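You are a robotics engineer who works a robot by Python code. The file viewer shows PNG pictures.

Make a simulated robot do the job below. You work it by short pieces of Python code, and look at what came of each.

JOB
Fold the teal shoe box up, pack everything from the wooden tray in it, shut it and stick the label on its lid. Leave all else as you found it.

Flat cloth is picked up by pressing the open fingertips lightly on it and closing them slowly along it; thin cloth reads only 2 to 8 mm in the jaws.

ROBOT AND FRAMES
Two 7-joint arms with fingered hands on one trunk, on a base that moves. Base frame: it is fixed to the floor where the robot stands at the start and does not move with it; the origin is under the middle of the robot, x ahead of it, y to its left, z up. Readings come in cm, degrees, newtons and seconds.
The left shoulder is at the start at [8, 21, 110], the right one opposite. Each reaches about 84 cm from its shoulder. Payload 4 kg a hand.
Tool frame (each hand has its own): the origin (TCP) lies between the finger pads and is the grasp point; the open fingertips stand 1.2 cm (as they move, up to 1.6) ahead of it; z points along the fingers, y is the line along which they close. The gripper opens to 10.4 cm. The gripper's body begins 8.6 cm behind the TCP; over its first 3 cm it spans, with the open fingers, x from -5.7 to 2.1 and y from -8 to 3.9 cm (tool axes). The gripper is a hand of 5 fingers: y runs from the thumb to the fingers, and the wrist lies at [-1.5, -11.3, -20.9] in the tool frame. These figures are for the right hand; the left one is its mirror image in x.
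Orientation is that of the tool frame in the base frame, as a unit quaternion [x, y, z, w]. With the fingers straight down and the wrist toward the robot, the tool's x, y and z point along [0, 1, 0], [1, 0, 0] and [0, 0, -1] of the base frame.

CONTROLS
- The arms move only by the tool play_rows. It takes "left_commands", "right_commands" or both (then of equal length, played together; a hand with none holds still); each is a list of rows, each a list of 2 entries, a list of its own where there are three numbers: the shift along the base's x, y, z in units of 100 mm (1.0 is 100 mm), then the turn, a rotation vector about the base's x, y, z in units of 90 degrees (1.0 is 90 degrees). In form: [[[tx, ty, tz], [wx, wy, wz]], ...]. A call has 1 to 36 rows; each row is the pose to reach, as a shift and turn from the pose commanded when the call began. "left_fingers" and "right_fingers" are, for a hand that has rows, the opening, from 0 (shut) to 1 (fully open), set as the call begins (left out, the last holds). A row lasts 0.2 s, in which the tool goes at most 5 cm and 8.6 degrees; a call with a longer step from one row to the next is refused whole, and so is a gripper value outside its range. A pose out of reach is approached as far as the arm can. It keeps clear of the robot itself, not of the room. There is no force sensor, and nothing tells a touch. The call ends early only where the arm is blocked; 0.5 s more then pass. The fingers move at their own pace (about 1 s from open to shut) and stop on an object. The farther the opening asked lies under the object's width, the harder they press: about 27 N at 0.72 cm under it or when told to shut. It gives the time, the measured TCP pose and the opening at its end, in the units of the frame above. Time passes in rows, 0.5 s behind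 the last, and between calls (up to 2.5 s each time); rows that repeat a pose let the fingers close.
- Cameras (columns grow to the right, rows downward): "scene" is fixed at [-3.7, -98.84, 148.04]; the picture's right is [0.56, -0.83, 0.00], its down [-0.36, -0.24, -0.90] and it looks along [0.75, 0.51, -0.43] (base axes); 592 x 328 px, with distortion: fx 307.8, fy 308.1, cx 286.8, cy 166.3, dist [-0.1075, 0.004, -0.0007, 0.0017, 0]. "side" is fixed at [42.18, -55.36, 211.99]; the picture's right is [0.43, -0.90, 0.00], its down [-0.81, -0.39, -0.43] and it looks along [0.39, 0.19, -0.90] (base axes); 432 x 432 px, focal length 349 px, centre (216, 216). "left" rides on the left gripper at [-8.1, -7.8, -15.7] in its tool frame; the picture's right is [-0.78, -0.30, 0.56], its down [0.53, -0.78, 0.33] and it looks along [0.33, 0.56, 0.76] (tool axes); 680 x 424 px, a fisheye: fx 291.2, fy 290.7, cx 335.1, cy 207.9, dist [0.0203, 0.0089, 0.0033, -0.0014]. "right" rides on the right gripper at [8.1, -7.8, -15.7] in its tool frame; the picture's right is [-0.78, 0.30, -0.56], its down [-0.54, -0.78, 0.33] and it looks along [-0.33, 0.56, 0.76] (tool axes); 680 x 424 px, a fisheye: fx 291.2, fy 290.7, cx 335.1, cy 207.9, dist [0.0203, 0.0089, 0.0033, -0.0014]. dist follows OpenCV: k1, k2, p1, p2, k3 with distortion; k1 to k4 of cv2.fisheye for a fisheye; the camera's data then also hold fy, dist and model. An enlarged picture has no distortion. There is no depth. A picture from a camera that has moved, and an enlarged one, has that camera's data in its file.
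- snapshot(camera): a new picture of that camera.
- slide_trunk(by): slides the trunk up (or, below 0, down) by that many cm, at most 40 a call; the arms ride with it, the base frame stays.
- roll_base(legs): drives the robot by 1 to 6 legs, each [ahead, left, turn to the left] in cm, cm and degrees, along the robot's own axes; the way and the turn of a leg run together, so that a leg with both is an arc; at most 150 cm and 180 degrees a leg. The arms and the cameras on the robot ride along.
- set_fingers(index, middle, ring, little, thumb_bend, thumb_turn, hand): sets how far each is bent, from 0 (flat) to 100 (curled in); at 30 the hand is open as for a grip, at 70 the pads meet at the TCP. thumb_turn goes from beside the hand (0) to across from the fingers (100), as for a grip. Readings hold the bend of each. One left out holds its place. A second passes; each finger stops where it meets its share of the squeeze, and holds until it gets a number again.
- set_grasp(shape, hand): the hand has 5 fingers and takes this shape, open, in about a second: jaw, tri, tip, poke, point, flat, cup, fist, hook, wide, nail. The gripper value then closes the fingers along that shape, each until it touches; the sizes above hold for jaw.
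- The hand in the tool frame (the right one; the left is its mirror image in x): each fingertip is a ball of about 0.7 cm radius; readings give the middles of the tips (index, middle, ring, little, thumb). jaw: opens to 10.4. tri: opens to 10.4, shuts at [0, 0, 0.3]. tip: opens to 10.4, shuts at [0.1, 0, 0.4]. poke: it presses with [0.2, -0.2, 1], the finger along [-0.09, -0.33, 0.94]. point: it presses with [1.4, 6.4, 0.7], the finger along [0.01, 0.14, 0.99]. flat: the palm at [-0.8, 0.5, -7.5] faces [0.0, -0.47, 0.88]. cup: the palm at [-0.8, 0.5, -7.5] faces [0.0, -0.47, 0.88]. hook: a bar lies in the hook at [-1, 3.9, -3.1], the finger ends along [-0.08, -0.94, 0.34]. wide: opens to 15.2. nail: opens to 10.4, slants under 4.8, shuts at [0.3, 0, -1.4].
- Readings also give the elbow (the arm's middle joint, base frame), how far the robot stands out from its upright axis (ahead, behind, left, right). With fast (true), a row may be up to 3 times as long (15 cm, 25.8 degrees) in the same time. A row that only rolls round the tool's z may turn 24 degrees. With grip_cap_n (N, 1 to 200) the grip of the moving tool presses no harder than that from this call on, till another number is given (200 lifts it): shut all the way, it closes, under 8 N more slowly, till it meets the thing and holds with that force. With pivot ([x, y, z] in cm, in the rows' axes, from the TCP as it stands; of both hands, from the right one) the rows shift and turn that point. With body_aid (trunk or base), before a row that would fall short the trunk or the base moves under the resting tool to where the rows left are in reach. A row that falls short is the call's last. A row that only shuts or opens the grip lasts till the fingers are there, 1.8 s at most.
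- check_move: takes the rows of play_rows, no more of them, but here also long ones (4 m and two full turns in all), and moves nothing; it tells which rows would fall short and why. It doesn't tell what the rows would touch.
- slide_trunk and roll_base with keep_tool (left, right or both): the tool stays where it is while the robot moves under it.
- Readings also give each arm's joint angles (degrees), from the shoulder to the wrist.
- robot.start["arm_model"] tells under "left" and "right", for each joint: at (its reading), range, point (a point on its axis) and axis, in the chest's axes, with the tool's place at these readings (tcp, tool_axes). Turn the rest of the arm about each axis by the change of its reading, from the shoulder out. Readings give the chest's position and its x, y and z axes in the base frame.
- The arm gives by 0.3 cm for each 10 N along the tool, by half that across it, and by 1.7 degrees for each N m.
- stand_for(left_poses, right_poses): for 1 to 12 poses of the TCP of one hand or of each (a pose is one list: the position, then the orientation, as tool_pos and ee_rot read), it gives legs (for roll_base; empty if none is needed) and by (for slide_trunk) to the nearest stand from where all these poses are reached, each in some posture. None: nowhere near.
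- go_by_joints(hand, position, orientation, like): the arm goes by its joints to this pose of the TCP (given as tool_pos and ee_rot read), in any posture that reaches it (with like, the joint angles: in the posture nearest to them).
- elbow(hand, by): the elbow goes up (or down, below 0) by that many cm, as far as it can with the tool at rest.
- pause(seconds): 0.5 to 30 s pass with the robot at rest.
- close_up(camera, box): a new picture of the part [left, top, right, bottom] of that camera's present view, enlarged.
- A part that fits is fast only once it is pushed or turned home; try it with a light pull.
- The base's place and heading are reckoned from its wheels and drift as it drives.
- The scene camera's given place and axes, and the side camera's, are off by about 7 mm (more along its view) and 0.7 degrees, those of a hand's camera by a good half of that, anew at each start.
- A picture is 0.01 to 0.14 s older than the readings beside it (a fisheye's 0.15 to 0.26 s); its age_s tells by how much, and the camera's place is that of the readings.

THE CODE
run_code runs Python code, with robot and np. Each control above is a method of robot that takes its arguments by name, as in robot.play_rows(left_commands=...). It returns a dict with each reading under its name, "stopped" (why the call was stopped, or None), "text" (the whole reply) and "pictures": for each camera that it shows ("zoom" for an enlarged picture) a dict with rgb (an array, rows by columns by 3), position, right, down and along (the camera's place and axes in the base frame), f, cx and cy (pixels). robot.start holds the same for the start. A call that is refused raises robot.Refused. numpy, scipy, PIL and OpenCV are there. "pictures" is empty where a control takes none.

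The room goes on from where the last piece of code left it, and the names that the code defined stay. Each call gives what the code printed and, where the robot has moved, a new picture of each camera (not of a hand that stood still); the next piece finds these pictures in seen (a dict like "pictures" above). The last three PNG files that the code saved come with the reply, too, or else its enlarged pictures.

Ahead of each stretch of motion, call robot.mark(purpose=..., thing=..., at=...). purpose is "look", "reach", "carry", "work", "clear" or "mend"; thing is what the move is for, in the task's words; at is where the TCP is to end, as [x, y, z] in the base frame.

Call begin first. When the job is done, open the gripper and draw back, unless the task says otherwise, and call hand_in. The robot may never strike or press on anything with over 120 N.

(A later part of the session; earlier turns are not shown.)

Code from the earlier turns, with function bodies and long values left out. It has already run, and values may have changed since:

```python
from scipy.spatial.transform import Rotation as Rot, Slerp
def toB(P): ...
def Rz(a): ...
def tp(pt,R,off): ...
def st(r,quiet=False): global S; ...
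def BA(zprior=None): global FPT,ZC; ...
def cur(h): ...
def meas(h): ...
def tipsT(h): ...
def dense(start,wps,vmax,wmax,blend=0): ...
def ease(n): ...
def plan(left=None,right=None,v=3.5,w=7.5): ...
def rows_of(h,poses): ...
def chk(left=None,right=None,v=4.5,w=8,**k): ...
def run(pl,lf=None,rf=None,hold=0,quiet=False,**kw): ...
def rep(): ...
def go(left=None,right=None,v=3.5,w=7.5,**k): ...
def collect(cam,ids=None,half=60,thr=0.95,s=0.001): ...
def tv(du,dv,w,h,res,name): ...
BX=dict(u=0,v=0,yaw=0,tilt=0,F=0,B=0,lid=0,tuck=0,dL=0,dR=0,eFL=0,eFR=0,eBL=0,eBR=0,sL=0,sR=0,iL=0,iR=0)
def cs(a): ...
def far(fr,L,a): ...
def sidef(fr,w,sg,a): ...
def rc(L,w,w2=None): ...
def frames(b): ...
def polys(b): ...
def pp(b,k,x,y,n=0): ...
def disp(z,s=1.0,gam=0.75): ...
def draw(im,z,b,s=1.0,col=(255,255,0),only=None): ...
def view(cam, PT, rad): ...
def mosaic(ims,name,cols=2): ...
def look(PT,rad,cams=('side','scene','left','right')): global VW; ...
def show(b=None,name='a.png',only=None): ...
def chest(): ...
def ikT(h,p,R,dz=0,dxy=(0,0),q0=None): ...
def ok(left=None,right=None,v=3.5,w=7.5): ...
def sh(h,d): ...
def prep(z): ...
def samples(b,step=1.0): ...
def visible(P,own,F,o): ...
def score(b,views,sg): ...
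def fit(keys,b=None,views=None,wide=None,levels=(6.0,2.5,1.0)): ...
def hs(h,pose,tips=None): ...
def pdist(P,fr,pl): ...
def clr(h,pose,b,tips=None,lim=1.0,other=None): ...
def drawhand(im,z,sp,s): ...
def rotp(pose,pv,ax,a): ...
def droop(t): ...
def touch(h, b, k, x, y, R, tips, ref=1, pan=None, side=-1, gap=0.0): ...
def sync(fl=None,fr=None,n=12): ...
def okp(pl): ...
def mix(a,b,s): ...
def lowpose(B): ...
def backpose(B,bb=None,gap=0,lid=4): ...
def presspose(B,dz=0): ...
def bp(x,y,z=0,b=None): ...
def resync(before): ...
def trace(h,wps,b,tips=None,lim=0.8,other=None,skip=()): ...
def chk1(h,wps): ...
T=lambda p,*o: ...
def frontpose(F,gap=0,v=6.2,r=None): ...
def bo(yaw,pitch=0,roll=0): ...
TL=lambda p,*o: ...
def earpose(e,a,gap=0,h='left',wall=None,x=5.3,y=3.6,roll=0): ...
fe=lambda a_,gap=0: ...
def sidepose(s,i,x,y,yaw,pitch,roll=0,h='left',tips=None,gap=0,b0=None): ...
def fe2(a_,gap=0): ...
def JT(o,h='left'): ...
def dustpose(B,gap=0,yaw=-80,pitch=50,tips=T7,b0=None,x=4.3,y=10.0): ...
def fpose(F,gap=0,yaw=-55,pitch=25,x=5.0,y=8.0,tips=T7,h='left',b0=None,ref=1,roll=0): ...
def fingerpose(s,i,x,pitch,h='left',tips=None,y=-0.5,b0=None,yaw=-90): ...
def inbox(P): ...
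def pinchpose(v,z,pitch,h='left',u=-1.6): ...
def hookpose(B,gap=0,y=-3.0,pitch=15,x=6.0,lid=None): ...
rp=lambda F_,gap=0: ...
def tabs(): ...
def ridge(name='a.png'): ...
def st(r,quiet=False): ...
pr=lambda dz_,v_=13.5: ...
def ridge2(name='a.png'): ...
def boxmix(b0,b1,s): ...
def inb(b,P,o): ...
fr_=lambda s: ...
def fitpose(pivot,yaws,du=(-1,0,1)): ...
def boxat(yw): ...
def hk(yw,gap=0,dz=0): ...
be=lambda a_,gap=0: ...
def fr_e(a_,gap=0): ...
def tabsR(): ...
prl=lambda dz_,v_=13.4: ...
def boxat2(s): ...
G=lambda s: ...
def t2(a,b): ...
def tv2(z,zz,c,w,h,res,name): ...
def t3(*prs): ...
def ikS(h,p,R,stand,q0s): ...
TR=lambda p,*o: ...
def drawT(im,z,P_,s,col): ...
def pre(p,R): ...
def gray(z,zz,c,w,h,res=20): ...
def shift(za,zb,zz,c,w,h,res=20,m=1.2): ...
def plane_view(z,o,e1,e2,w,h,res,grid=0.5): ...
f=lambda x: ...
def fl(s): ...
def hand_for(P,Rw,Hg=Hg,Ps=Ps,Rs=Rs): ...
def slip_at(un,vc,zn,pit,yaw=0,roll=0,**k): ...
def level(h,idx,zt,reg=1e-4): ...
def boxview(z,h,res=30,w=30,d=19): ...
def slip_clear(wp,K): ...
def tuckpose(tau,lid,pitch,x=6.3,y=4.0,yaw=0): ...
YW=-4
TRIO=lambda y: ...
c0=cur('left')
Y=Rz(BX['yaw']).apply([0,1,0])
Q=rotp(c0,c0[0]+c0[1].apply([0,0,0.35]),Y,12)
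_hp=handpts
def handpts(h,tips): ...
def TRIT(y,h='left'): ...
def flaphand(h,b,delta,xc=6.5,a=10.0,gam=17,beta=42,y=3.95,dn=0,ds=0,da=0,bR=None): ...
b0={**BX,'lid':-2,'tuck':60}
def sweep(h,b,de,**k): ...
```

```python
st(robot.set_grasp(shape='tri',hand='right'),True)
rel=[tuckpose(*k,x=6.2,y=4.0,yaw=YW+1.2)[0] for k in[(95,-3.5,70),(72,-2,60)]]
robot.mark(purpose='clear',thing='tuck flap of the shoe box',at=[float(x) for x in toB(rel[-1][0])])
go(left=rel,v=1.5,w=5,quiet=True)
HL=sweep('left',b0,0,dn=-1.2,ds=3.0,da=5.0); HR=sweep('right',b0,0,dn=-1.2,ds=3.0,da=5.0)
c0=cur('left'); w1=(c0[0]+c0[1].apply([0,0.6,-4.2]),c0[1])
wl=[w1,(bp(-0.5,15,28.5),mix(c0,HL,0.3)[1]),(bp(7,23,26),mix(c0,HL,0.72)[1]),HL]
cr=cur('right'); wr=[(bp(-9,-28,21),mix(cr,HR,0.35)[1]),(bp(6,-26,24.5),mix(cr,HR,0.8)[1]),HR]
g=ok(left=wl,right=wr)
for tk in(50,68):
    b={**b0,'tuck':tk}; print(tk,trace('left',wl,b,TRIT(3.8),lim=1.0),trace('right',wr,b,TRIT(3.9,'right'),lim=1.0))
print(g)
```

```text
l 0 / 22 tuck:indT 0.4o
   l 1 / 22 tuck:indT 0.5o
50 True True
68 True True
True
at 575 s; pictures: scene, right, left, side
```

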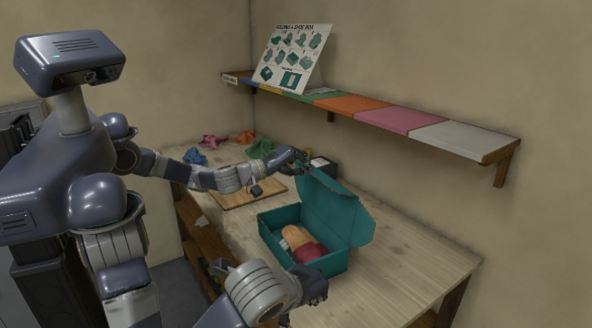

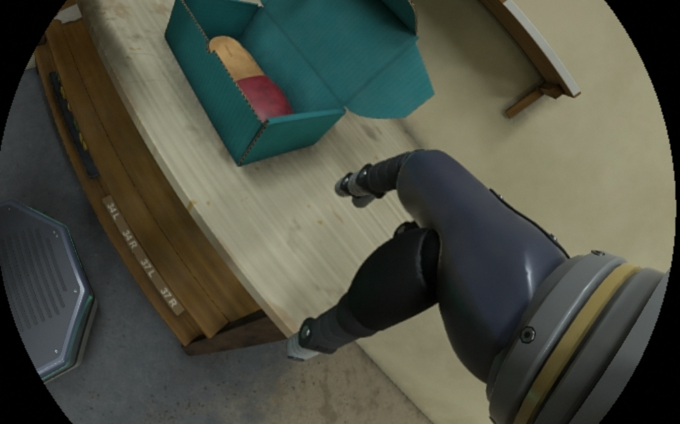

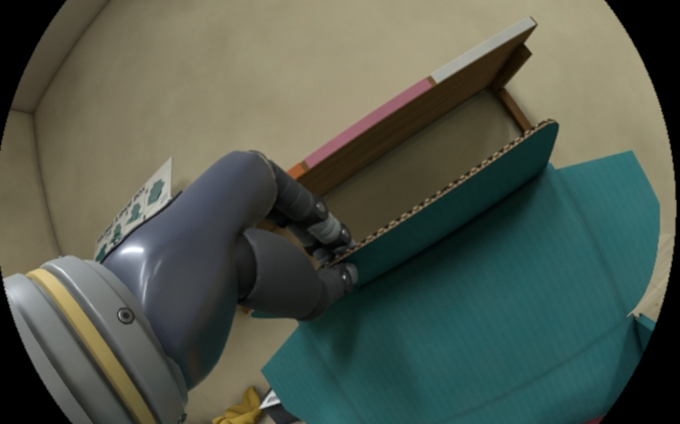

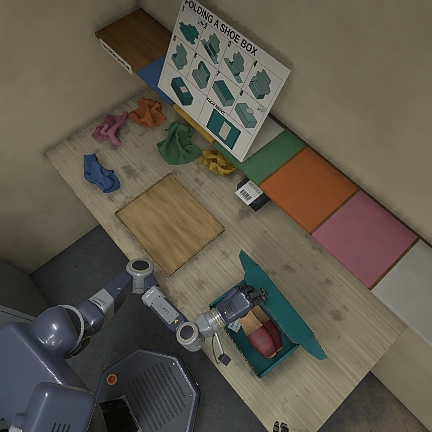

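```python
robot.mark(purpose='reach',thing='dust flaps of the shoe box',at=[float(x) for x in toB(HL[0])])
pl=plan(left=wl,right=wr,v=3.3); pl={'left':[cur('left')]*2+pl['left'],'right':[cur('right')]*2+pl['right']}
run(pl,lf=0.62,rf=0.62,grip_cap_n=200)
print(S['left_fingertips'],S['right_fingertips'])
BX.update(tuck=60,lid=-2); look(pp(BX,'lid',6,0,2),23); fit(['u','v','yaw','F','B','lid','tuck','dL','dR'],wide={'lid':(-15,15),'tuck':(40,85)},levels=(2.5,1.0)); show(BX)
```

```text
t 579.7
  left [ 19.78  22.34 103.87] err [ 0.07 -0.04  0.09] [ 0.  0. -0.] open 6.48 bend [45 45 95 96 45 99] q [ 30  74 -35  50  68 -76  26] elb [-15.  43. 105.]
  right [ 15.11 -23.05 103.97] err [0.18 0.04 0.19] [-0.3  0.2  0.1] open 6.56 bend [ 45  45  95  96  45 100] q [ 27  83 -33  28  74 -78   7] elb [-24. -28. 110.]
[[-0.88, 3.91, 0.32], [0.85, 3.96, 0.36], [2.51, -0.66, -5.46], [3.58, -0.82, -6.17], [0.03, -4.1, 0.28]] [[0.89, 3.95, 0.35], [-0.96, 3.91, 0.35], [-2.49, -0.7, -5.57], [-3.58, -0.7, -6.19], [0.06, -3.99, 0.29]]
{'u': 1.2, 'v': 1.49, 'yaw': -5.64, 'F': 86.25, 'B': 85.25, 'lid': -1.0, 'tuck': 68.0, 'dL': 1.0, 'dR': 2.0}
at 580 s; pictures: scene, right, left, side, a.png
```

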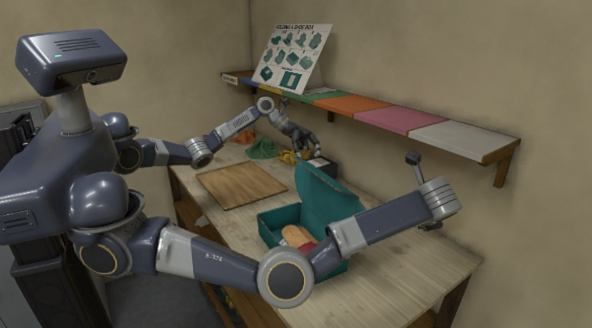

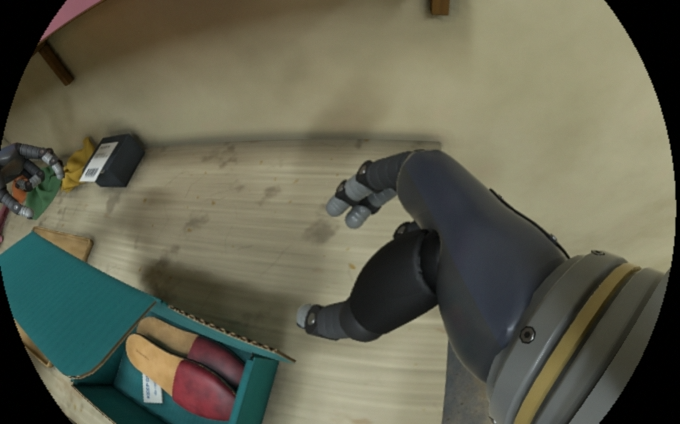

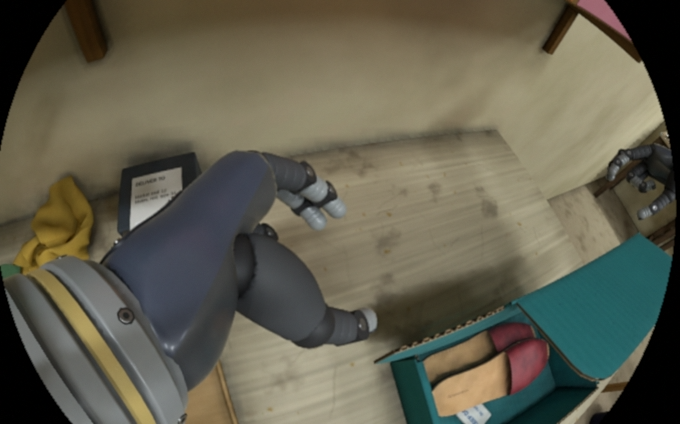

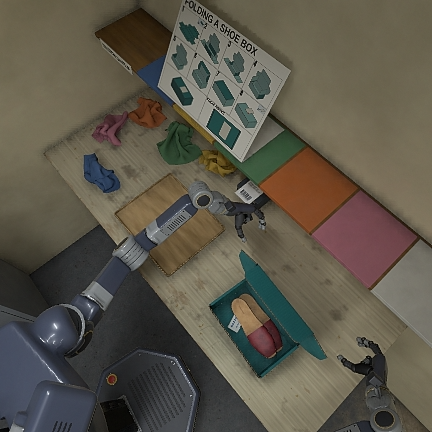

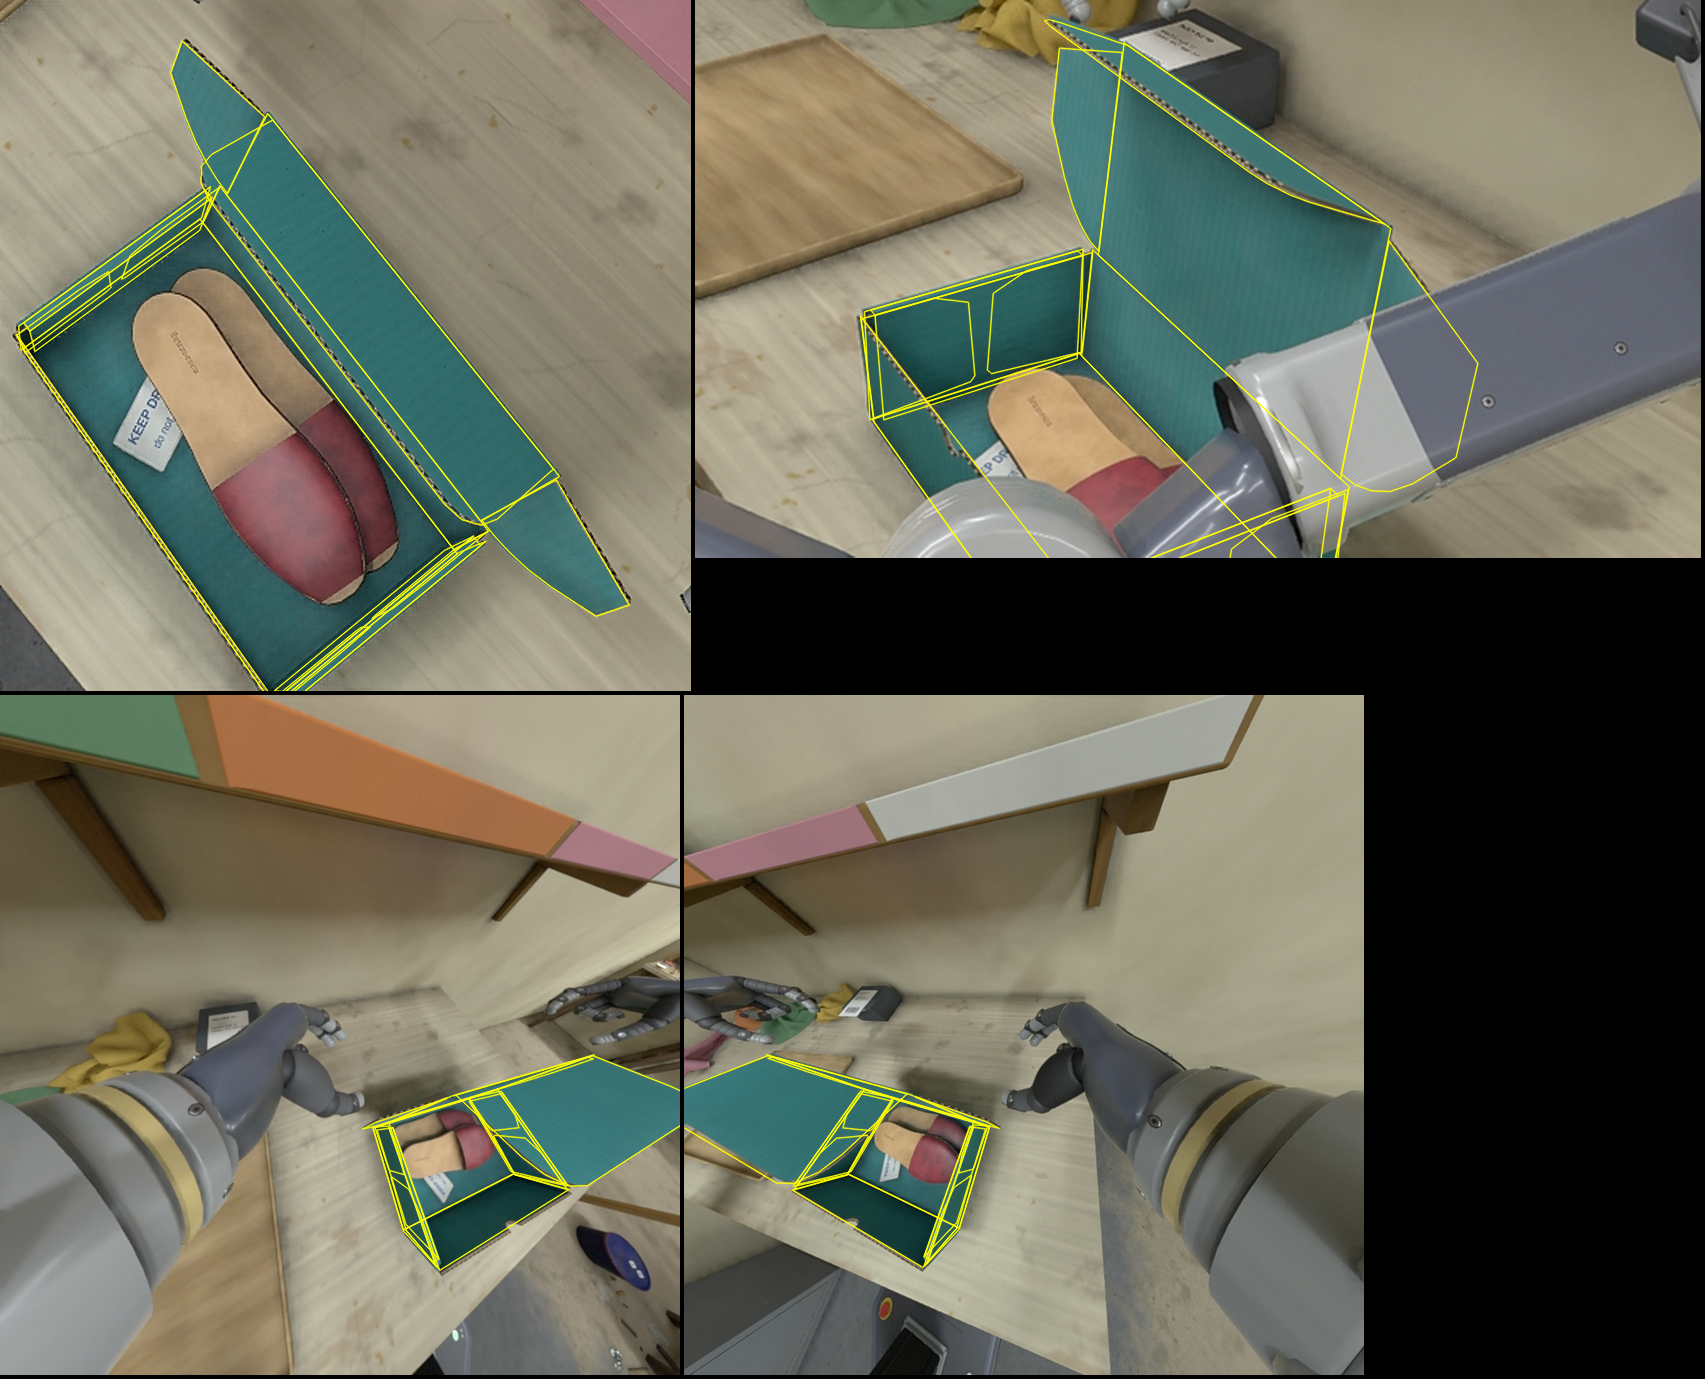

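```python
b0=dict(BX)
W={h:[sweep(h,b0,0,dn=-1.3,ds=0.6,da=0.8)]+[sweep(h,b0,d,y=4.05) for d in(5,20,40,60)] for h in('left','right')}
if ok(**W):
    robot.mark(purpose='work',thing='dust flaps: fold both inward',at=[float(x) for x in toB(W['left'][-1][0])])
    go(**W,v=1.5,w=5); print(S['left_fingertips'][4],S['right_fingertips'][4])
    BX.update(dL=50,dR=50,lid=8); look(pp(BX,'lid',6,0,2),21); fit(['u','v','yaw','B','lid','tuck','dL','dR'],wide={'lid':(-5,30),'dL':(20,75),'dR':(20,75)},levels=(2.5,1.0)); show(BX)
```

```text
t 582.5
  left [11.16 16.67 99.72] err [ 0.07 -0.16  0.06] [-0.4 -0.4  0.1] open 6.41 bend [45 45 95 96 46 99] q [ 31  62 -37  66  74 -80  19] elb [-18.  43. 100.]
  right [  8.   -15.44  99.83] err [0.11 0.04 0.17] [-0.3  0.1 -0. ] open 6.63 bend [45 45 95 96 44 99] q [ 31  69 -34  50  80 -86   4] elb [-27. -28. 103.]
[0.0, -3.97, 0.26] [0.06, -3.99, 0.29]
{'u': 1.04, 'v': 1.51, 'yaw': -4.77, 'B': 85.25, 'lid': 22.38, 'tuck': 60.12, 'dL': 12.12, 'dR': 78.12}
at 583 s; pictures: scene, right, left, side, a.png
```

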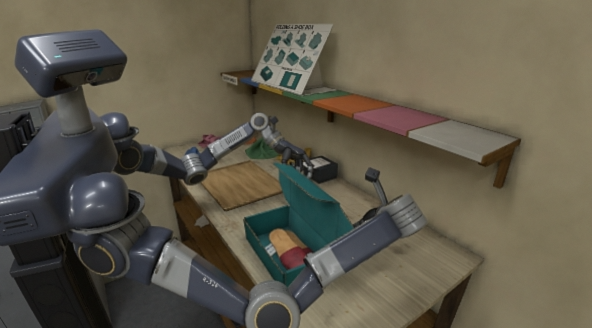

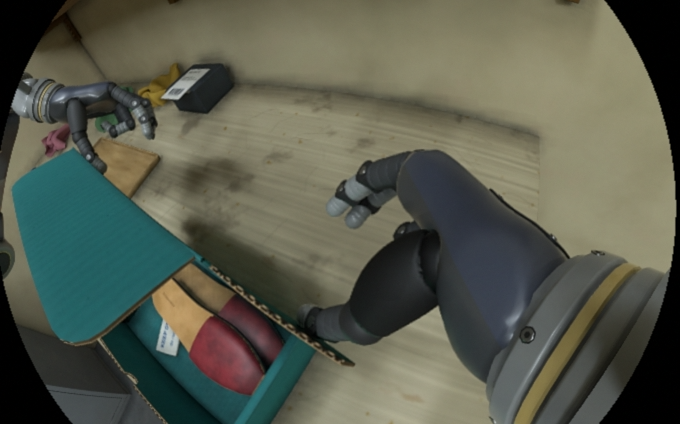

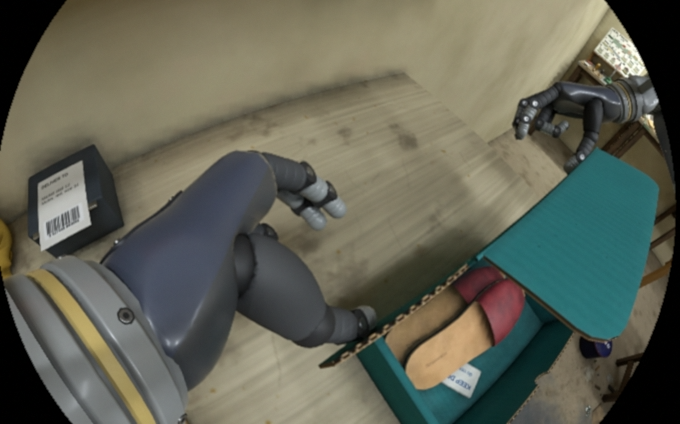

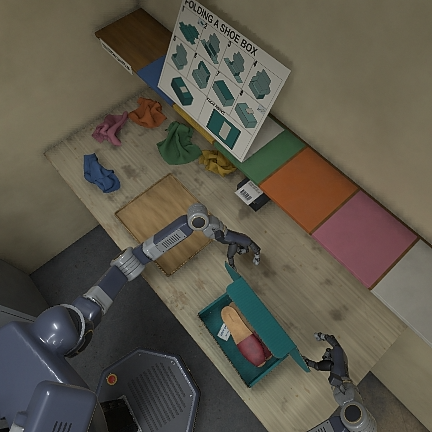

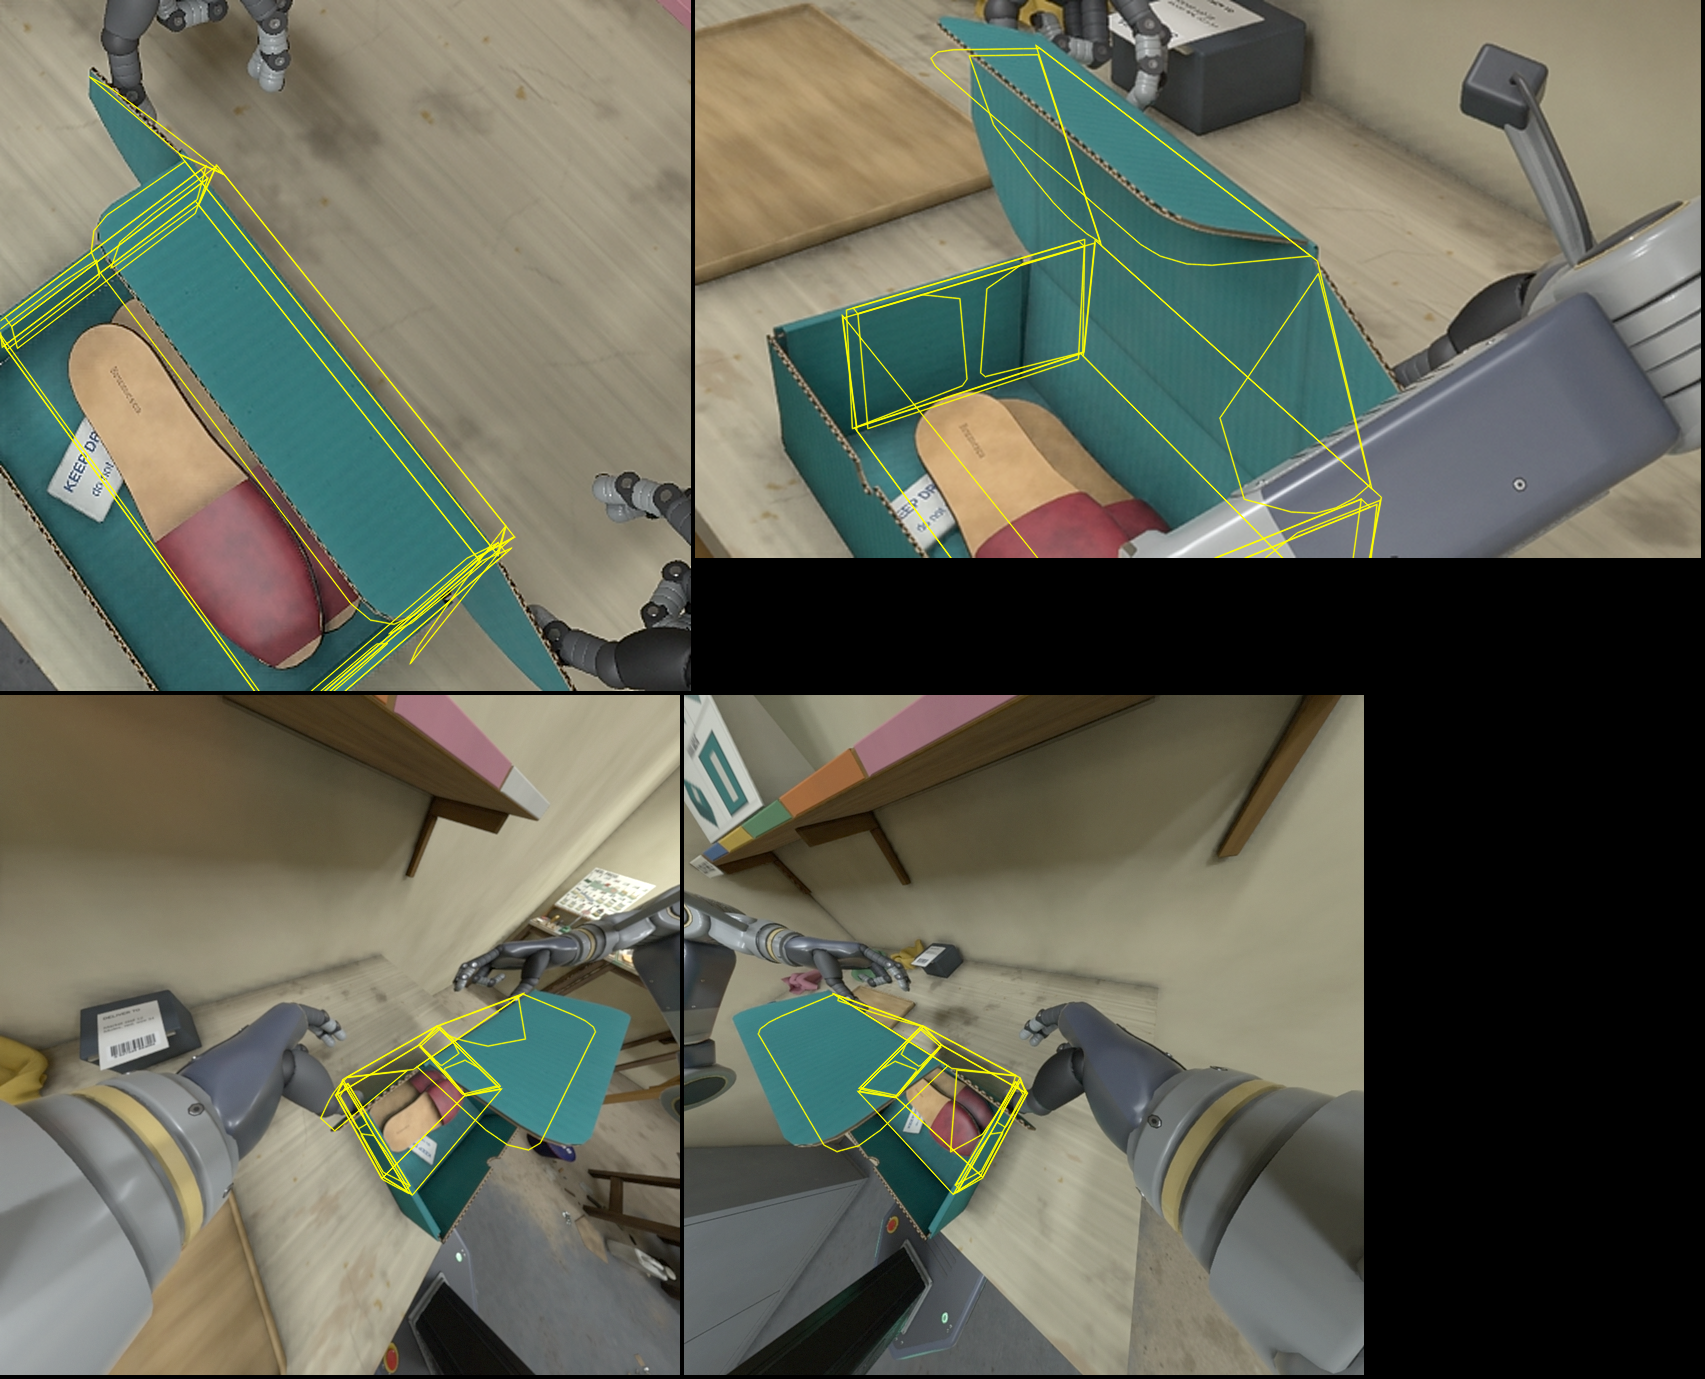

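```python
BX.update(u=-3.2,v=1.8,yaw=-5.5,lid=6,tuck=68,dL=10,dR=10); look(pp(BX,'lid',4,0,3),22)
fitpose([0,0,0],[-7,-6,-5,-4]); fit(['u','v','yaw','F','B','lid','tuck','dL','dR'],wide={'lid':(-5,20),'dL':(0,30),'dR':(0,30)},levels=(2.5,1.0)); show(BX)
for h in('left','right'):
    fr=frames(BX)['d'+h[0].upper()][0]; print(h,(tipsT(h)[4]-fr[0])@np.array(fr[1:]).T)
```

```text
{'u': -3.35, 'v': 1.92, 'yaw': -5.0}
{'u': -3.4, 'v': 1.89, 'yaw': -5.09, 'F': 87.0, 'B': 85.25, 'lid': 5.88, 'tuck': 67.62, 'dL': 0.25, 'dR': 0.38}
left [ 3.86  9.28 -0.9 ]
right [ 3.97  9.46 -0.56]
at 583 s; pictures: a.png
```

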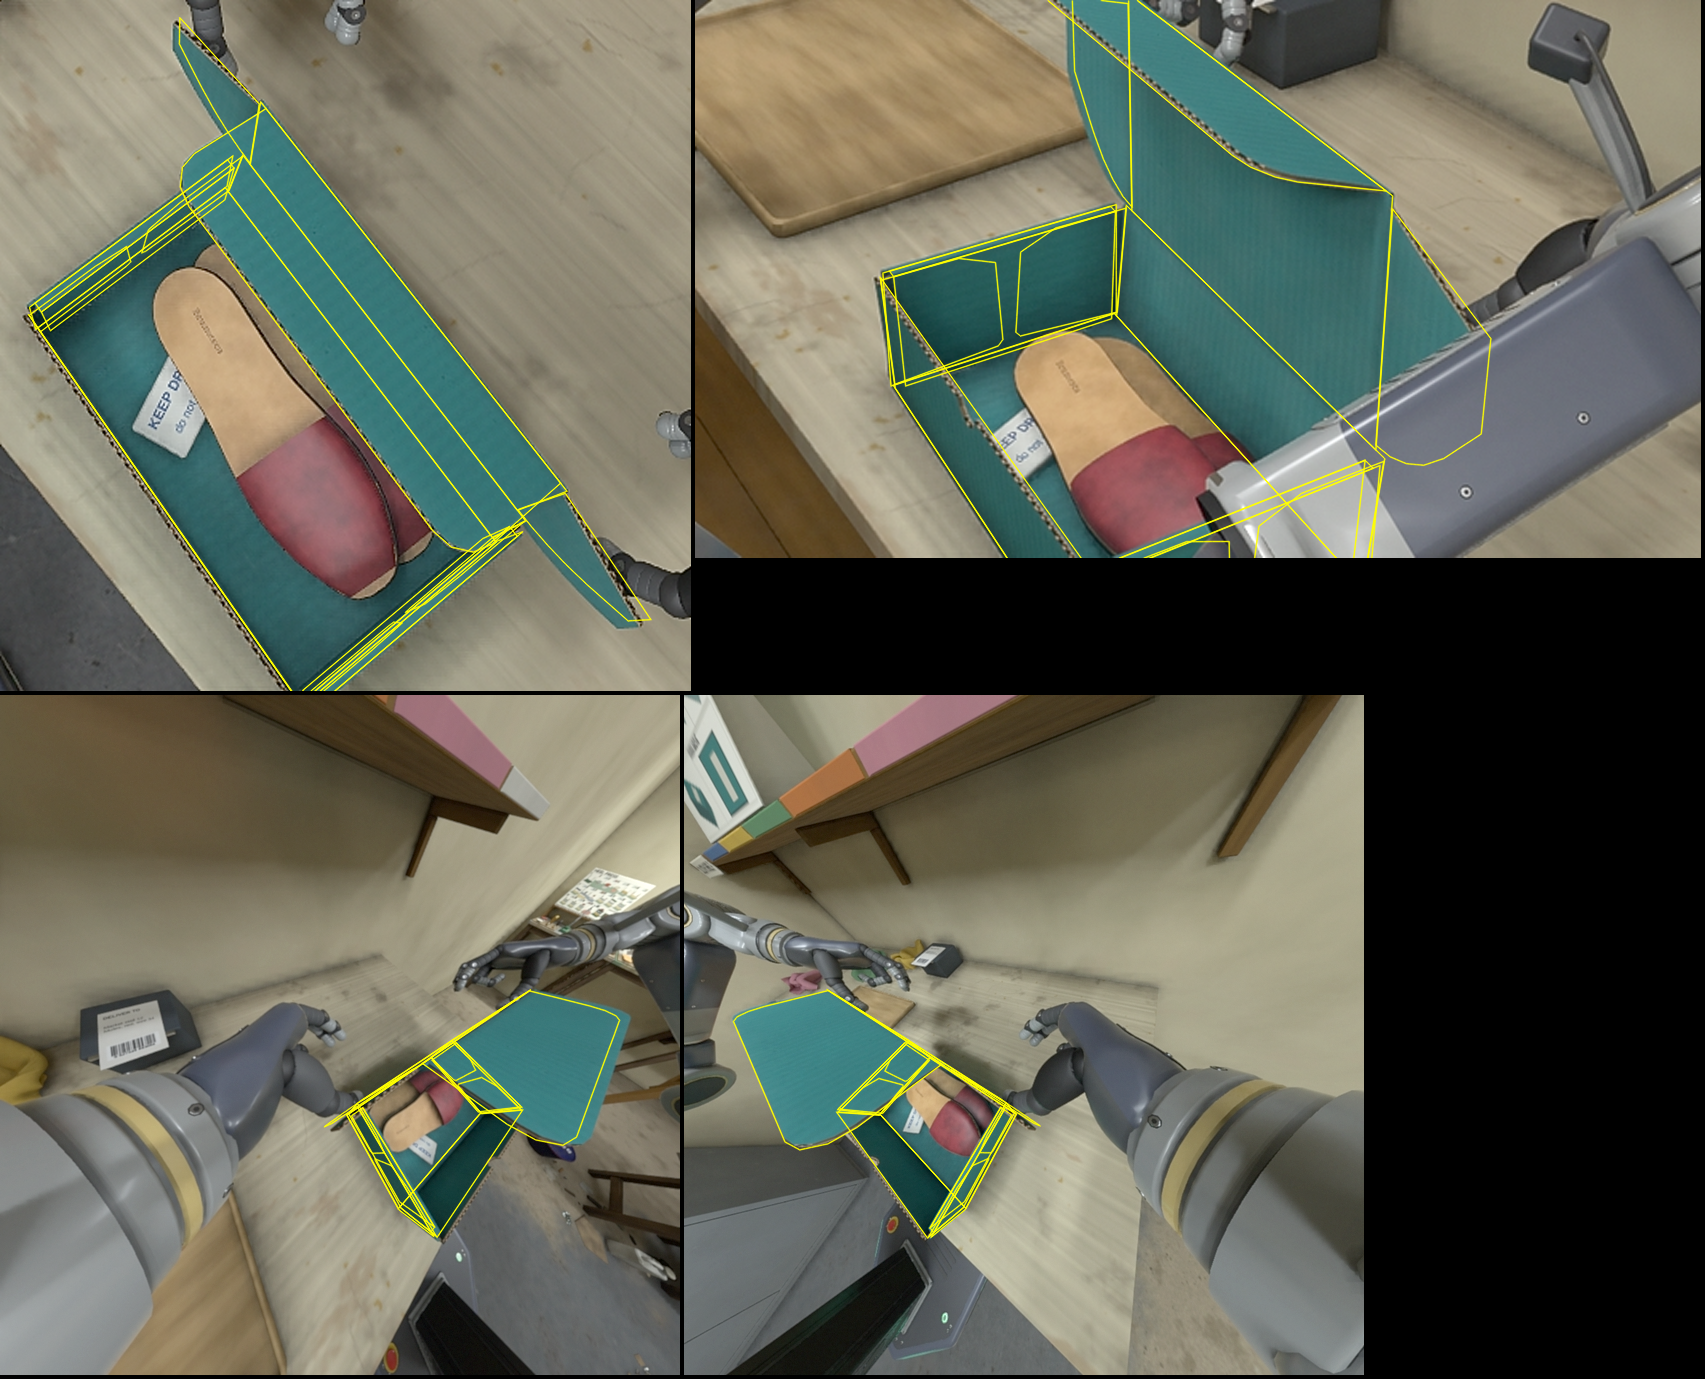

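```python
BX.update(dL=3,dR=5)
def pflap(h,b,gam,beta,x=6.2,a=10.0,lref=0):
    sg=1 if h=='left' else -1
    P=pp(b,'d'+h[0].upper(),x,a); o,A,Y,n=frames({**b,'lid':lref+4.75})['lid'][0]; s=sg*Y
    g,be=np.radians([gam,beta]); yt=-np.cos(g)*n-np.sin(g)*s; w=np.sin(g)*n-np.cos(g)*s; zt=np.cos(be)*w-np.sin(be)*A
    return tp(P,Rot.from_matrix(np.stack([np.cross(yt,zt),yt,zt],1)),[0,0,0.35])
def relang(h,P,b):
    fr=frames(b)['d'+h[0].upper()][0]; y=P[1].apply([0,1,0]); return np.degrees(np.arccos(abs(y@fr[3]))).round()
for beta in(20,32):
  Q={h:S[h+'_joint angles'] for h in('left','right')}
  for de,la,g,lref in[(3,2,-18,0),(30,2,-32,0),(60,2,-48,0),(94,2,-62,0),(94,25,-62,5),(92,50,-60,10),(92,50,-60,25),(92,50,-60,35)]:
    b={**BX,'lid':la,'dL':de,'dR':de}; PP={h:pflap(h,b,g,beta,lref=lref) for h in Q}
    for h in Q:
        o='right' if h=='left' else 'left'
        Q[h],e,mg,pts=ikT(h,*PP[h],q0=Q[h]); s=[x for x in clr(h,PP[h],b,TRIT(0.85,h),1.2,hs(o,PP[o],TRIT(0.85,o))).split(', ')]
        print(beta,h[0],de,la,lref,relang(h,PP[h],b),Q[h].round(0),round(e,1),round(mg),'elb',pts[3].round(0),'wr',pts[5].round(0),s)
```

```text
20 l 3 2 0 15.0 [ 46.  28. -35. 103.  56. -59.  47.] 0.0 44 elb [-32.  41.  88.] wr [ -9.  38. 106.] ['dL:thT -0.1i']
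20 r 3 2 0 15.0 [ 49.  38. -32.  88.  74. -64.  32.] 0.0 51 elb [-39. -25.  90.] wr [-15. -32. 106.] ['dR:thT -0.1i']
20 l 30 2 0 3.0 [ 40.  16. -34. 118.  29. -58.  63.] 0.0 29 elb [-36.  36.  86.] wr [-15.  33. 107.] ['dL:thT -0.1i']
20 r 30 2 0 3.0 [ 49.  25. -31. 106.  53. -61.  48.] 0.0 41 elb [-42. -19.  87.] wr [-20. -26. 107.] ['dR:thT -0.1i']
20 l 60 2 0 12.0 [ 21.   7. -34. 126. -12. -60.  91.] 0.0 21 elb [-39.  33.  85.] wr [-21.  25. 107.] ['dL:thT -0.1i']
20 r 60 2 0 12.0 [ 39.  12. -30. 122.  20. -58.  69.] 0.0 25 elb [-45. -14.  85.] wr [-24. -18. 107.] ['dR:thT -0.1i']
20 l 94 2 0 32.0 [-18.  11. -16. 121. -46. -74. 114.] 0.0 26 elb [-38.  31.  85.] wr [-23.  16. 107.] ['dL:indT -0.3o']
20 r 94 2 0 32.0 [ 16.   8. -29. 126. -21. -62.  98.] 0.0 21 elb [-46. -12.  85.] wr [-25.  -8. 107.] ['dR:indT -0.3o']
20 l 94 25 5 32.0 [-13.  -3. -25. 123. -60. -63. 128.] 0.0 24 elb [-44.  34.  85.] wr [-27.  16. 102.] ['dL:thD -0.3i']
20 r 94 25 5 32.0 [ 28. -13. -37. 128. -26. -40.  94.] 0.0 19 elb [-55.  -6.  86.] wr [-29.  -8. 102.] ['dR:thD -0.3i']
20 l 92 50 10 32.0 [ 13. -22. -41. 118. -82. -38. 145.] 0.0 27 elb [-54.  32.  88.] wr [-29.  17.  95.] ['dL:thD -0.4i', 'sL:litD 1.0o', 'rL:midT 1.0o', 'iL:midT 1.0i']
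20 r 92 50 10 32.0 [ 28. -27. -27. 122. -10. -14.  78.] 0.0 25 elb [-60.  -1.  89.] wr [-31.  -9.  95.] ['dR:thD -0.4i', 'sR:litD 1.0o', 'rR:midT 1.0o', 'iR:midT 1.0i']
20 l 92 50 25 32.0 [-64. -18.  17. 107. -96. -60. 172.] 0.4 0 elb [-45.  42.  87.] wr [-29.  17.  89.] ['F:thB 0.6o', 'eFL:ringT 0.8o', 'dL:thD -0.4i', 'sL:ringT 0.5o', 'rL:ringT 0.6i', 'iL:midT 1.1i']
20 r 92 50 25 32.0 [ 22. -26. -20. 110.   3.  13.  70.] 0.0 37 elb [-60.  -3.  89.] wr [-31.  -9.  89.] ['F:thB 0.6o', 'eFR:ringT 0.8o', 'dR:thD -0.4i', 'sR:ringT 0.5o', 'rR:ringT 0.6i', 'iR:midT 1.1i']
20 l 92 50 35 32.0 [-98. -24.  39.  98. -98. -75. 172.] 1.2 0 elb [-39.  45.  88.] wr [-28.  17.  85.] ['F:thB -0.4i', 'eFL:thB 0.3i', 'dL:thD -0.3i', 'sL:ringT 0.5o', 'rL:thB 0.5o', 'iL:thB 0.5o']
20 r 92 50 35 32.0 [ 13. -22. -15. 101.   9.  30.  68.] 0.0 44 elb [-60.  -5.  88.] wr [-30.  -9.  85.] ['F:thB -0.4i', 'eFR:thB 0.3i', 'dR:thD -0.3i', 'sR:ringT 0.5o', 'rR:thB 0.5o', 'iR:thB 0.5o']
32 l 3 2 0 15.0 [ 50.  39. -45. 104.  50. -65.  56.] 0.0 43 elb [-29.  45.  91.] wr [ -8.  36. 111.] ['dL:thT -0.1i']
32 r 3 2 0 15.0 [ 53.  46. -42.  90.  68. -66.  38.] 0.0 49 elb [-39. -28.  93.] wr [-14. -31. 111.] ['dR:thT -0.1i']
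32 l 30 2 0 3.0 [ 46.  30. -47. 119.  25. -71.  74.] 0.0 28 elb [-32.  42.  88.] wr [-14.  31. 111.] ['dL:thT -0.1i']
32 r 30 2 0 3.0 [ 55.  36. -44. 108.  47. -67.  58.] 0.0 39 elb [-41. -25.  90.] wr [-19. -25. 111.] ['dR:thT -0.1i']
32 l 60 2 0 12.0 [ 17.  20. -33. 126. -11. -81.  88.] 0.0 21 elb [-33.  34.  86.] wr [-19.  24. 111.] ['dL:thT -0.1i']
32 r 60 2 0 12.0 [ 45.  25. -42. 122.  15. -74.  77.] 0.0 25 elb [-41. -20.  87.] wr [-23. -17. 111.] ['dR:thT -0.1i']
32 l 94 2 0 32.0 [-42.  21.  11. 120. -45. -85.  95.] 0.0 27 elb [-36.  25.  86.] wr [-21.  15. 111.] ['dL:indT -0.4o']
32 r 94 2 0 32.0 [  8.  19. -23. 125. -19. -82.  90.] 0.0 22 elb [-40. -13.  86.] wr [-23.  -8. 111.] ['dR:indT -0.4o']
32 l 94 25 5 32.0 [-48.   6.  10. 124. -52. -78. 109.] 0.0 23 elb [-41.  31.  85.] wr [-26.  15. 106.] ['dL:indT -0.4o']
32 r 94 25 5 32.0 [ 10.   0. -25. 130. -26. -65.  92.] 0.0 17 elb [-49. -10.  85.] wr [-28.  -7. 106.] ['dR:indT -0.4o']
32 l 92 50 10 32.0 [-29.  -9. -12. 122. -61. -65. 126.] 0.0 25 elb [-47.  36.  86.] wr [-28.  17.  99.] ['dL:indT -0.4o', 'sL:midT 1.1i', 'rL:midT 1.0o', 'iL:midT 1.1i']
32 r 92 50 10 32.0 [ 22. -20. -28. 127. -25. -36.  87.] 0.0 20 elb [-58.  -5.  87.] wr [-31.  -8.  99.] ['dR:indT -0.4o', 'sR:midT 1.1i', 'rR:midT 1.0o', 'iR:midT 1.1i']
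32 l 92 50 25 32.0 [-23. -16. -16. 114. -87. -52. 153.] 0.0 19 elb [-50.  38.  87.] wr [-29.  17.  93.] ['F:ringT 1.1o', 'dL:indT -0.4o', 'sL:ringT 0.9o', 'rL:ringD 1.0o', 'iL:midT 1.1i']
32 r 92 50 25 32.0 [ 34. -29. -30. 119. -18.  -3.  78.] 0.0 28 elb [-60.   0.  90.] wr [-31.  -8.  93.] ['F:ringT 1.1o', 'dR:indT -0.4o', 'sR:ringT 0.9o', 'rR:ringD 1.0o', 'iR:midT 1.1i']
32 l 92 50 35 32.0 [-57. -16.  11. 106. -98. -61. 171.] 0.0 1 elb [-46.  41.  87.] wr [-29.  17.  89.] ['F:thB 0.5i', 'eFL:ringT 0.8o', 'dL:indT -0.4o', 'sL:ringT 0.4o', 'rL:ringT 0.6o']
32 r 92 50 35 32.0 [ 31. -28. -27. 111.  -4.  14.  68.] 0.0 36 elb [-60.  -0.  89.] wr [-31.  -8.  89.] ['F:thB 0.5i', 'eFR:ringT 0.8o', 'dR:indT -0.4o', 'sR:ringT 0.4o', 'rR:ringT 0.6o']
at 583 s; pictures: none, as the robot has not moved
```

```python
def bsh(b,du,**k):
    d=Rz(b['yaw']).apply([du,0,0]); return {**b,'u':b['u']+d[0],'v':b['v']+d[1],**k}
for beta in(40,50):
  Q={h:S[h+'_joint angles'] for h in('left','right')}
  for de,la,g,lref,du in[(3,2,-18,0,0),(30,2,-32,0,0),(60,2,-46,0,2.2),(94,2,-60,0,3.5),(94,25,-60,5,4.5),(92,48,-58,10,5),(92,48,-58,20,5),(92,48,-58,30,5)]:
    b=bsh(BX,du,lid=la,dL=de,dR=de); PP={h:pflap(h,b,g,beta,lref=lref) for h in Q}
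    for h in Q:
        o='right' if h=='left' else 'left'
        Q[h],e,mg,pts=ikT(h,*PP[h],q0=Q[h]); s=[x for x in clr(h,PP[h],b,TRIT(0.85,h),1.5,hs(o,PP[o],TRIT(0.85,o))).split(', ')]
        print(beta,h[0],de,la,lref,relang(h,PP[h],b),Q[h].round(0),round(e,1),round(mg),'elb',pts[3].round(0),'wr',pts[5].round(0),s)
```

```text
40 l 3 2 0 15.0 [ 52.  48. -53. 105.  49. -68.  63.] 0.0 42 elb [-27.  48.  94.] wr [ -8.  34. 113.] ['dL:thT -0.1i']
40 r 3 2 0 15.0 [ 55.  53. -48.  91.  66. -67.  43.] 0.0 48 elb [-38. -31.  96.] wr [-14. -29. 113.] ['dR:thT -0.1i']
40 l 30 2 0 3.0 [ 51.  44. -59. 118.  27. -76.  85.] 0.0 29 elb [-28.  47.  93.] wr [-14.  30. 113.] ['dL:thT -0.1i']
40 r 30 2 0 3.0 [ 59.  47. -54. 108.  46. -69.  65.] 0.0 39 elb [-41. -30.  94.] wr [-19. -24. 113.] ['dR:thT -0.1i']
40 l 60 2 0 14.0 [ 25.  35. -43. 119.  -1. -90.  91.] 0.0 25 elb [-27.  38.  89.] wr [-16.  23. 113.] ['dL:indT -0.2o']
40 r 60 2 0 14.0 [ 50.  43. -55. 115.  22. -78.  86.] 0.0 32 elb [-38. -27.  92.] wr [-19. -17. 113.] ['dR:indT -0.2o']
40 l 94 2 0 34.0 [-42.  32.  18. 112. -43. -87.  82.] 0.0 28 elb [-33.  20.  89.] wr [-17.  14. 113.] ['dL:indT -0.5o']
40 r 94 2 0 34.0 [ 13.  32. -29. 115. -11. -91.  88.] 0.0 24 elb [-34. -16.  89.] wr [-19.  -8. 113.] ['dR:indT -0.5o']
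40 l 94 25 5 34.0 [-56.  21.  29. 117. -46. -77.  90.] 0.0 30 elb [-38.  23.  86.] wr [-20.  15. 109.] ['dL:indT -0.5o']
40 r 94 25 5 34.0 [  5.  16. -19. 121. -20. -77.  85.] 0.0 26 elb [-41. -12.  86.] wr [-22.  -8. 109.] ['dR:indT -0.5o']
40 l 92 48 10 34.0 [-49.   4.  17. 117. -47. -68. 106.] 0.0 30 elb [-42.  31.  85.] wr [-22.  16. 102.] ['tuck:thB 0.9i', 'dL:indT -0.5o']
40 r 92 48 10 34.0 [  8.   0. -19. 121. -22. -56.  86.] 0.0 26 elb [-49. -10.  85.] wr [-25.  -9. 102.] ['tuck:thB 0.9i', 'dR:indT -0.5o']
40 l 92 48 20 34.0 [-39.  -2.   5. 115. -59. -58. 122.] 0.0 32 elb [-44.  34.  85.] wr [-24.  16.  98.] ['dL:indT -0.5o']
40 r 92 48 20 34.0 [ 15.  -8. -24. 119. -30. -36.  93.] 0.0 28 elb [-53.  -8.  86.] wr [-26.  -8.  98.] ['dR:indT -0.5o']
40 l 92 48 30 34.0 [-30.  -6.  -5. 110. -77. -50. 141.] 0.0 31 elb [-45.  35.  85.] wr [-24.  16.  94.] ['dL:indT -0.5o', 'sL:litD 1.4o', 'rL:litD 1.5o']
40 r 92 48 30 34.0 [ 43. -18. -44. 113. -34. -13.  91.] 0.0 34 elb [-55.  -2.  87.] wr [-26.  -8.  94.] ['dR:indT -0.5o', 'sR:litD 1.4o', 'rR:litD 1.5o']
50 l 3 2 0 15.0 [ 53.  62. -63. 104.  50. -70.  71.] 0.0 43 elb [-24.  52. 100.] wr [ -7.  32. 116.] ['dL:midT -0.1o']
50 r 3 2 0 15.0 [ 56.  62. -56.  92.  64. -68.  48.] 0.0 47 elb [-37. -34. 100.] wr [-13. -27. 116.] ['dR:midT -0.1o']
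50 l 30 2 0 3.0 [ 52.  66. -71. 115.  37. -79.  98.] 0.0 32 elb [-23.  52. 102.] wr [-13.  28. 116.] ['dL:thT -0.1i']
50 r 30 2 0 3.0 [ 61.  63. -65. 107.  49. -71.  75.] 0.0 40 elb [-39. -35. 101.] wr [-17. -22. 116.] ['dR:thT -0.1i']
50 l 60 2 0 14.0 [ 39.  68. -72. 115.  25. -96. 117.] 0.0 19 elb [-19.  48. 103.] wr [-14.  21. 116.] ['dL:indT -0.2o']
50 r 60 2 0 14.0 [ 53.  66. -69. 112.  34. -81. 100.] 0.0 34 elb [-36. -34. 102.] wr [-18. -15. 116.] ['dR:indT -0.2o']
50 l 94 2 0 34.0 [  11.   53.  -51.  106.   -5. -114.  110.] 0.0 1 elb [-18.  35.  96.] wr [-15.  13. 116.] ['dL:indT -0.5o']
50 r 94 2 0 34.0 [ 37.  66. -68. 110.  20. -99. 117.] 0.0 16 elb [-30. -30. 102.] wr [-16.  -7. 116.] ['dR:indT -0.5o']
50 l 94 25 5 34.0 [-45.  28.  17. 113. -46. -90.  82.] 0.0 25 elb [-34.  22.  87.] wr [-18.  13. 111.] ['tuck:thB 1.5i', 'dL:indT -0.5o']
50 r 94 25 5 34.0 [ 18.  29. -38. 118. -15. -94.  88.] 0.0 21 elb [-36. -17.  88.] wr [-20.  -7. 111.] ['tuck:thB 1.5i', 'dR:indT -0.5o']
50 l 92 48 10 34.0 [-53.  13.  23. 116. -46. -79.  92.] 0.0 31 elb [-40.  27.  85.] wr [-21.  14. 105.] ['tuck:thB -0.4i', 'dL:indT -0.5o']
50 r 92 48 10 34.0 [ 17.  10. -33. 121. -23. -73.  84.] 0.0 26 elb [-45. -12.  85.] wr [-23.  -7. 105.] ['tuck:thB -0.4i', 'dR:indT -0.5o']
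50 l 92 48 20 34.0 [-48.   5.  13. 116. -54. -69. 107.] 0.0 31 elb [-41.  31.  85.] wr [-23.  15. 102.] ['tuck:thB 0.7i', 'dL:indT -0.5o']
50 r 92 48 20 34.0 [ 20.  -1. -33. 121. -30. -54.  88.] 0.0 26 elb [-50. -10.  85.] wr [-25.  -7. 102.] ['tuck:thB 0.7i', 'dR:indT -0.5o']
50 l 92 48 30 34.0 [-40.  -2.   3. 112. -66. -60. 123.] 0.0 35 elb [-43.  34.  85.] wr [-24.  15.  98.] ['dL:indT -0.5o']
50 r 92 48 30 34.0 [ 30. -10. -40. 117. -41. -33.  96.] 0.0 30 elb [-53.  -7.  86.] wr [-26.  -7.  98.] ['dR:indT -0.5o']
at 583 s; pictures: none, as the robot has not moved
```

```python
b1={**BX,'lid':1,'dL':2,'dR':2}
W={}
for h,sg in(('left',1),('right',-1)):
    c0=cur(h); Y=sg*Rz(BX['yaw']).apply([0,1,0]); X=Rz(BX['yaw']).apply([1,0,0])
    P=pflap(h,b1,-18,40,x=6.1,a=10.2); P2=pflap(h,b1,-14,41,x=9.6,a=11.5)
    W[h]=[(c0[0]+4.8*Y+0.3*X+[0,0,1.2],mix(c0,P,0.2)[1]),P2,P]
    for b in(BX,b1): print(h,trace(h,W[h],b,TRIT(3.0,h),lim=0.5))
g=ok(**W); print(g)
if g:
    robot.mark(purpose='mend',thing='dust flaps: pinch their outer edges',at=[float(x) for x in toB(W['left'][-1][0])])
    go(**W,v=2.0,w=6,lf=0.44,rf=0.44)
    BX.update(lid=1,dL=2,dR=2); look(pp(BX,'lid',4,0,3),22); fit(['u','v','yaw','B','lid','tuck','dL','dR'],levels=(2.5,1.0)); show(BX)
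    for h in('left','right'):
        fr=frames(BX)['d'+h[0].upper()][0]; print(h,((tipsT(h)[[0,1,4]]-fr[0])@np.array(fr[1:]).T).round(1).tolist())
```

```text
l 0 / 11 dL:thB 0.5o
   l 4 / 11 dL:thT 0.3o
   l 5 / 11 dL:thT 0.1o
left True
   l 0 / 11 dL:thD -0.6o
   l 1 / 11 dL:thD -0.4o
   l 2 / 11 dL:thD 0.1o
   l 3 / 11 dL:thT 0.2o
   l 4 / 11 dL:thT -0.1i
   l 5 / 11 dL:thT 0.5i
left False
   r 0 / 11 dR:thD 0.4o
   r 4 / 11 dR:thT 0.4o
   r 5 / 11 dR:thT 0.1o
   r 6 / 11 dR:thT 0.4i
right True
   r 0 / 11 dR:thD -1.0o
   r 1 / 11 dR:thD -0.7o
   r 2 / 11 dR:thD -0.1o
   r 3 / 11 dR:thT 0.1o
   r 4 / 11 dR:thT 0.0i
right False
True
t 585.1
  left [  7.14  20.29 101.16] err [-0.12 -0.05  0.15] [-0.1 -0.4 -0. ] open 4.35 bend [ 52  53  95  96  53 100] q [ 44  43 -42 104  45 -73  57] elb [-26.  44.  92.]
  right [  3.86 -17.95 101.14] err [0.03 0.2  0.13] [-0.2  0.1  0.3] open 4.61 bend [ 52  52  95  96  50 100] q [ 47  48 -37  91  60 -74  40] elb [-36. -28.  94.]
{'u': -4.34, 'v': 2.83, 'yaw': -5.22, 'B': 87.75, 'lid': 1.62, 'tuck': 65.62, 'dL': -4.88, 'dR': 9.88}
left [[5.9, 11.1, -4.1], [7.0, 9.7, -3.7], [4.2, 10.3, 1.7]]
right [[6.1, 10.9, -5.9], [7.3, 9.6, -5.8], [6.0, 10.4, 0.1]]
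at 585 s; pictures: scene, right, left, side, a.png
```

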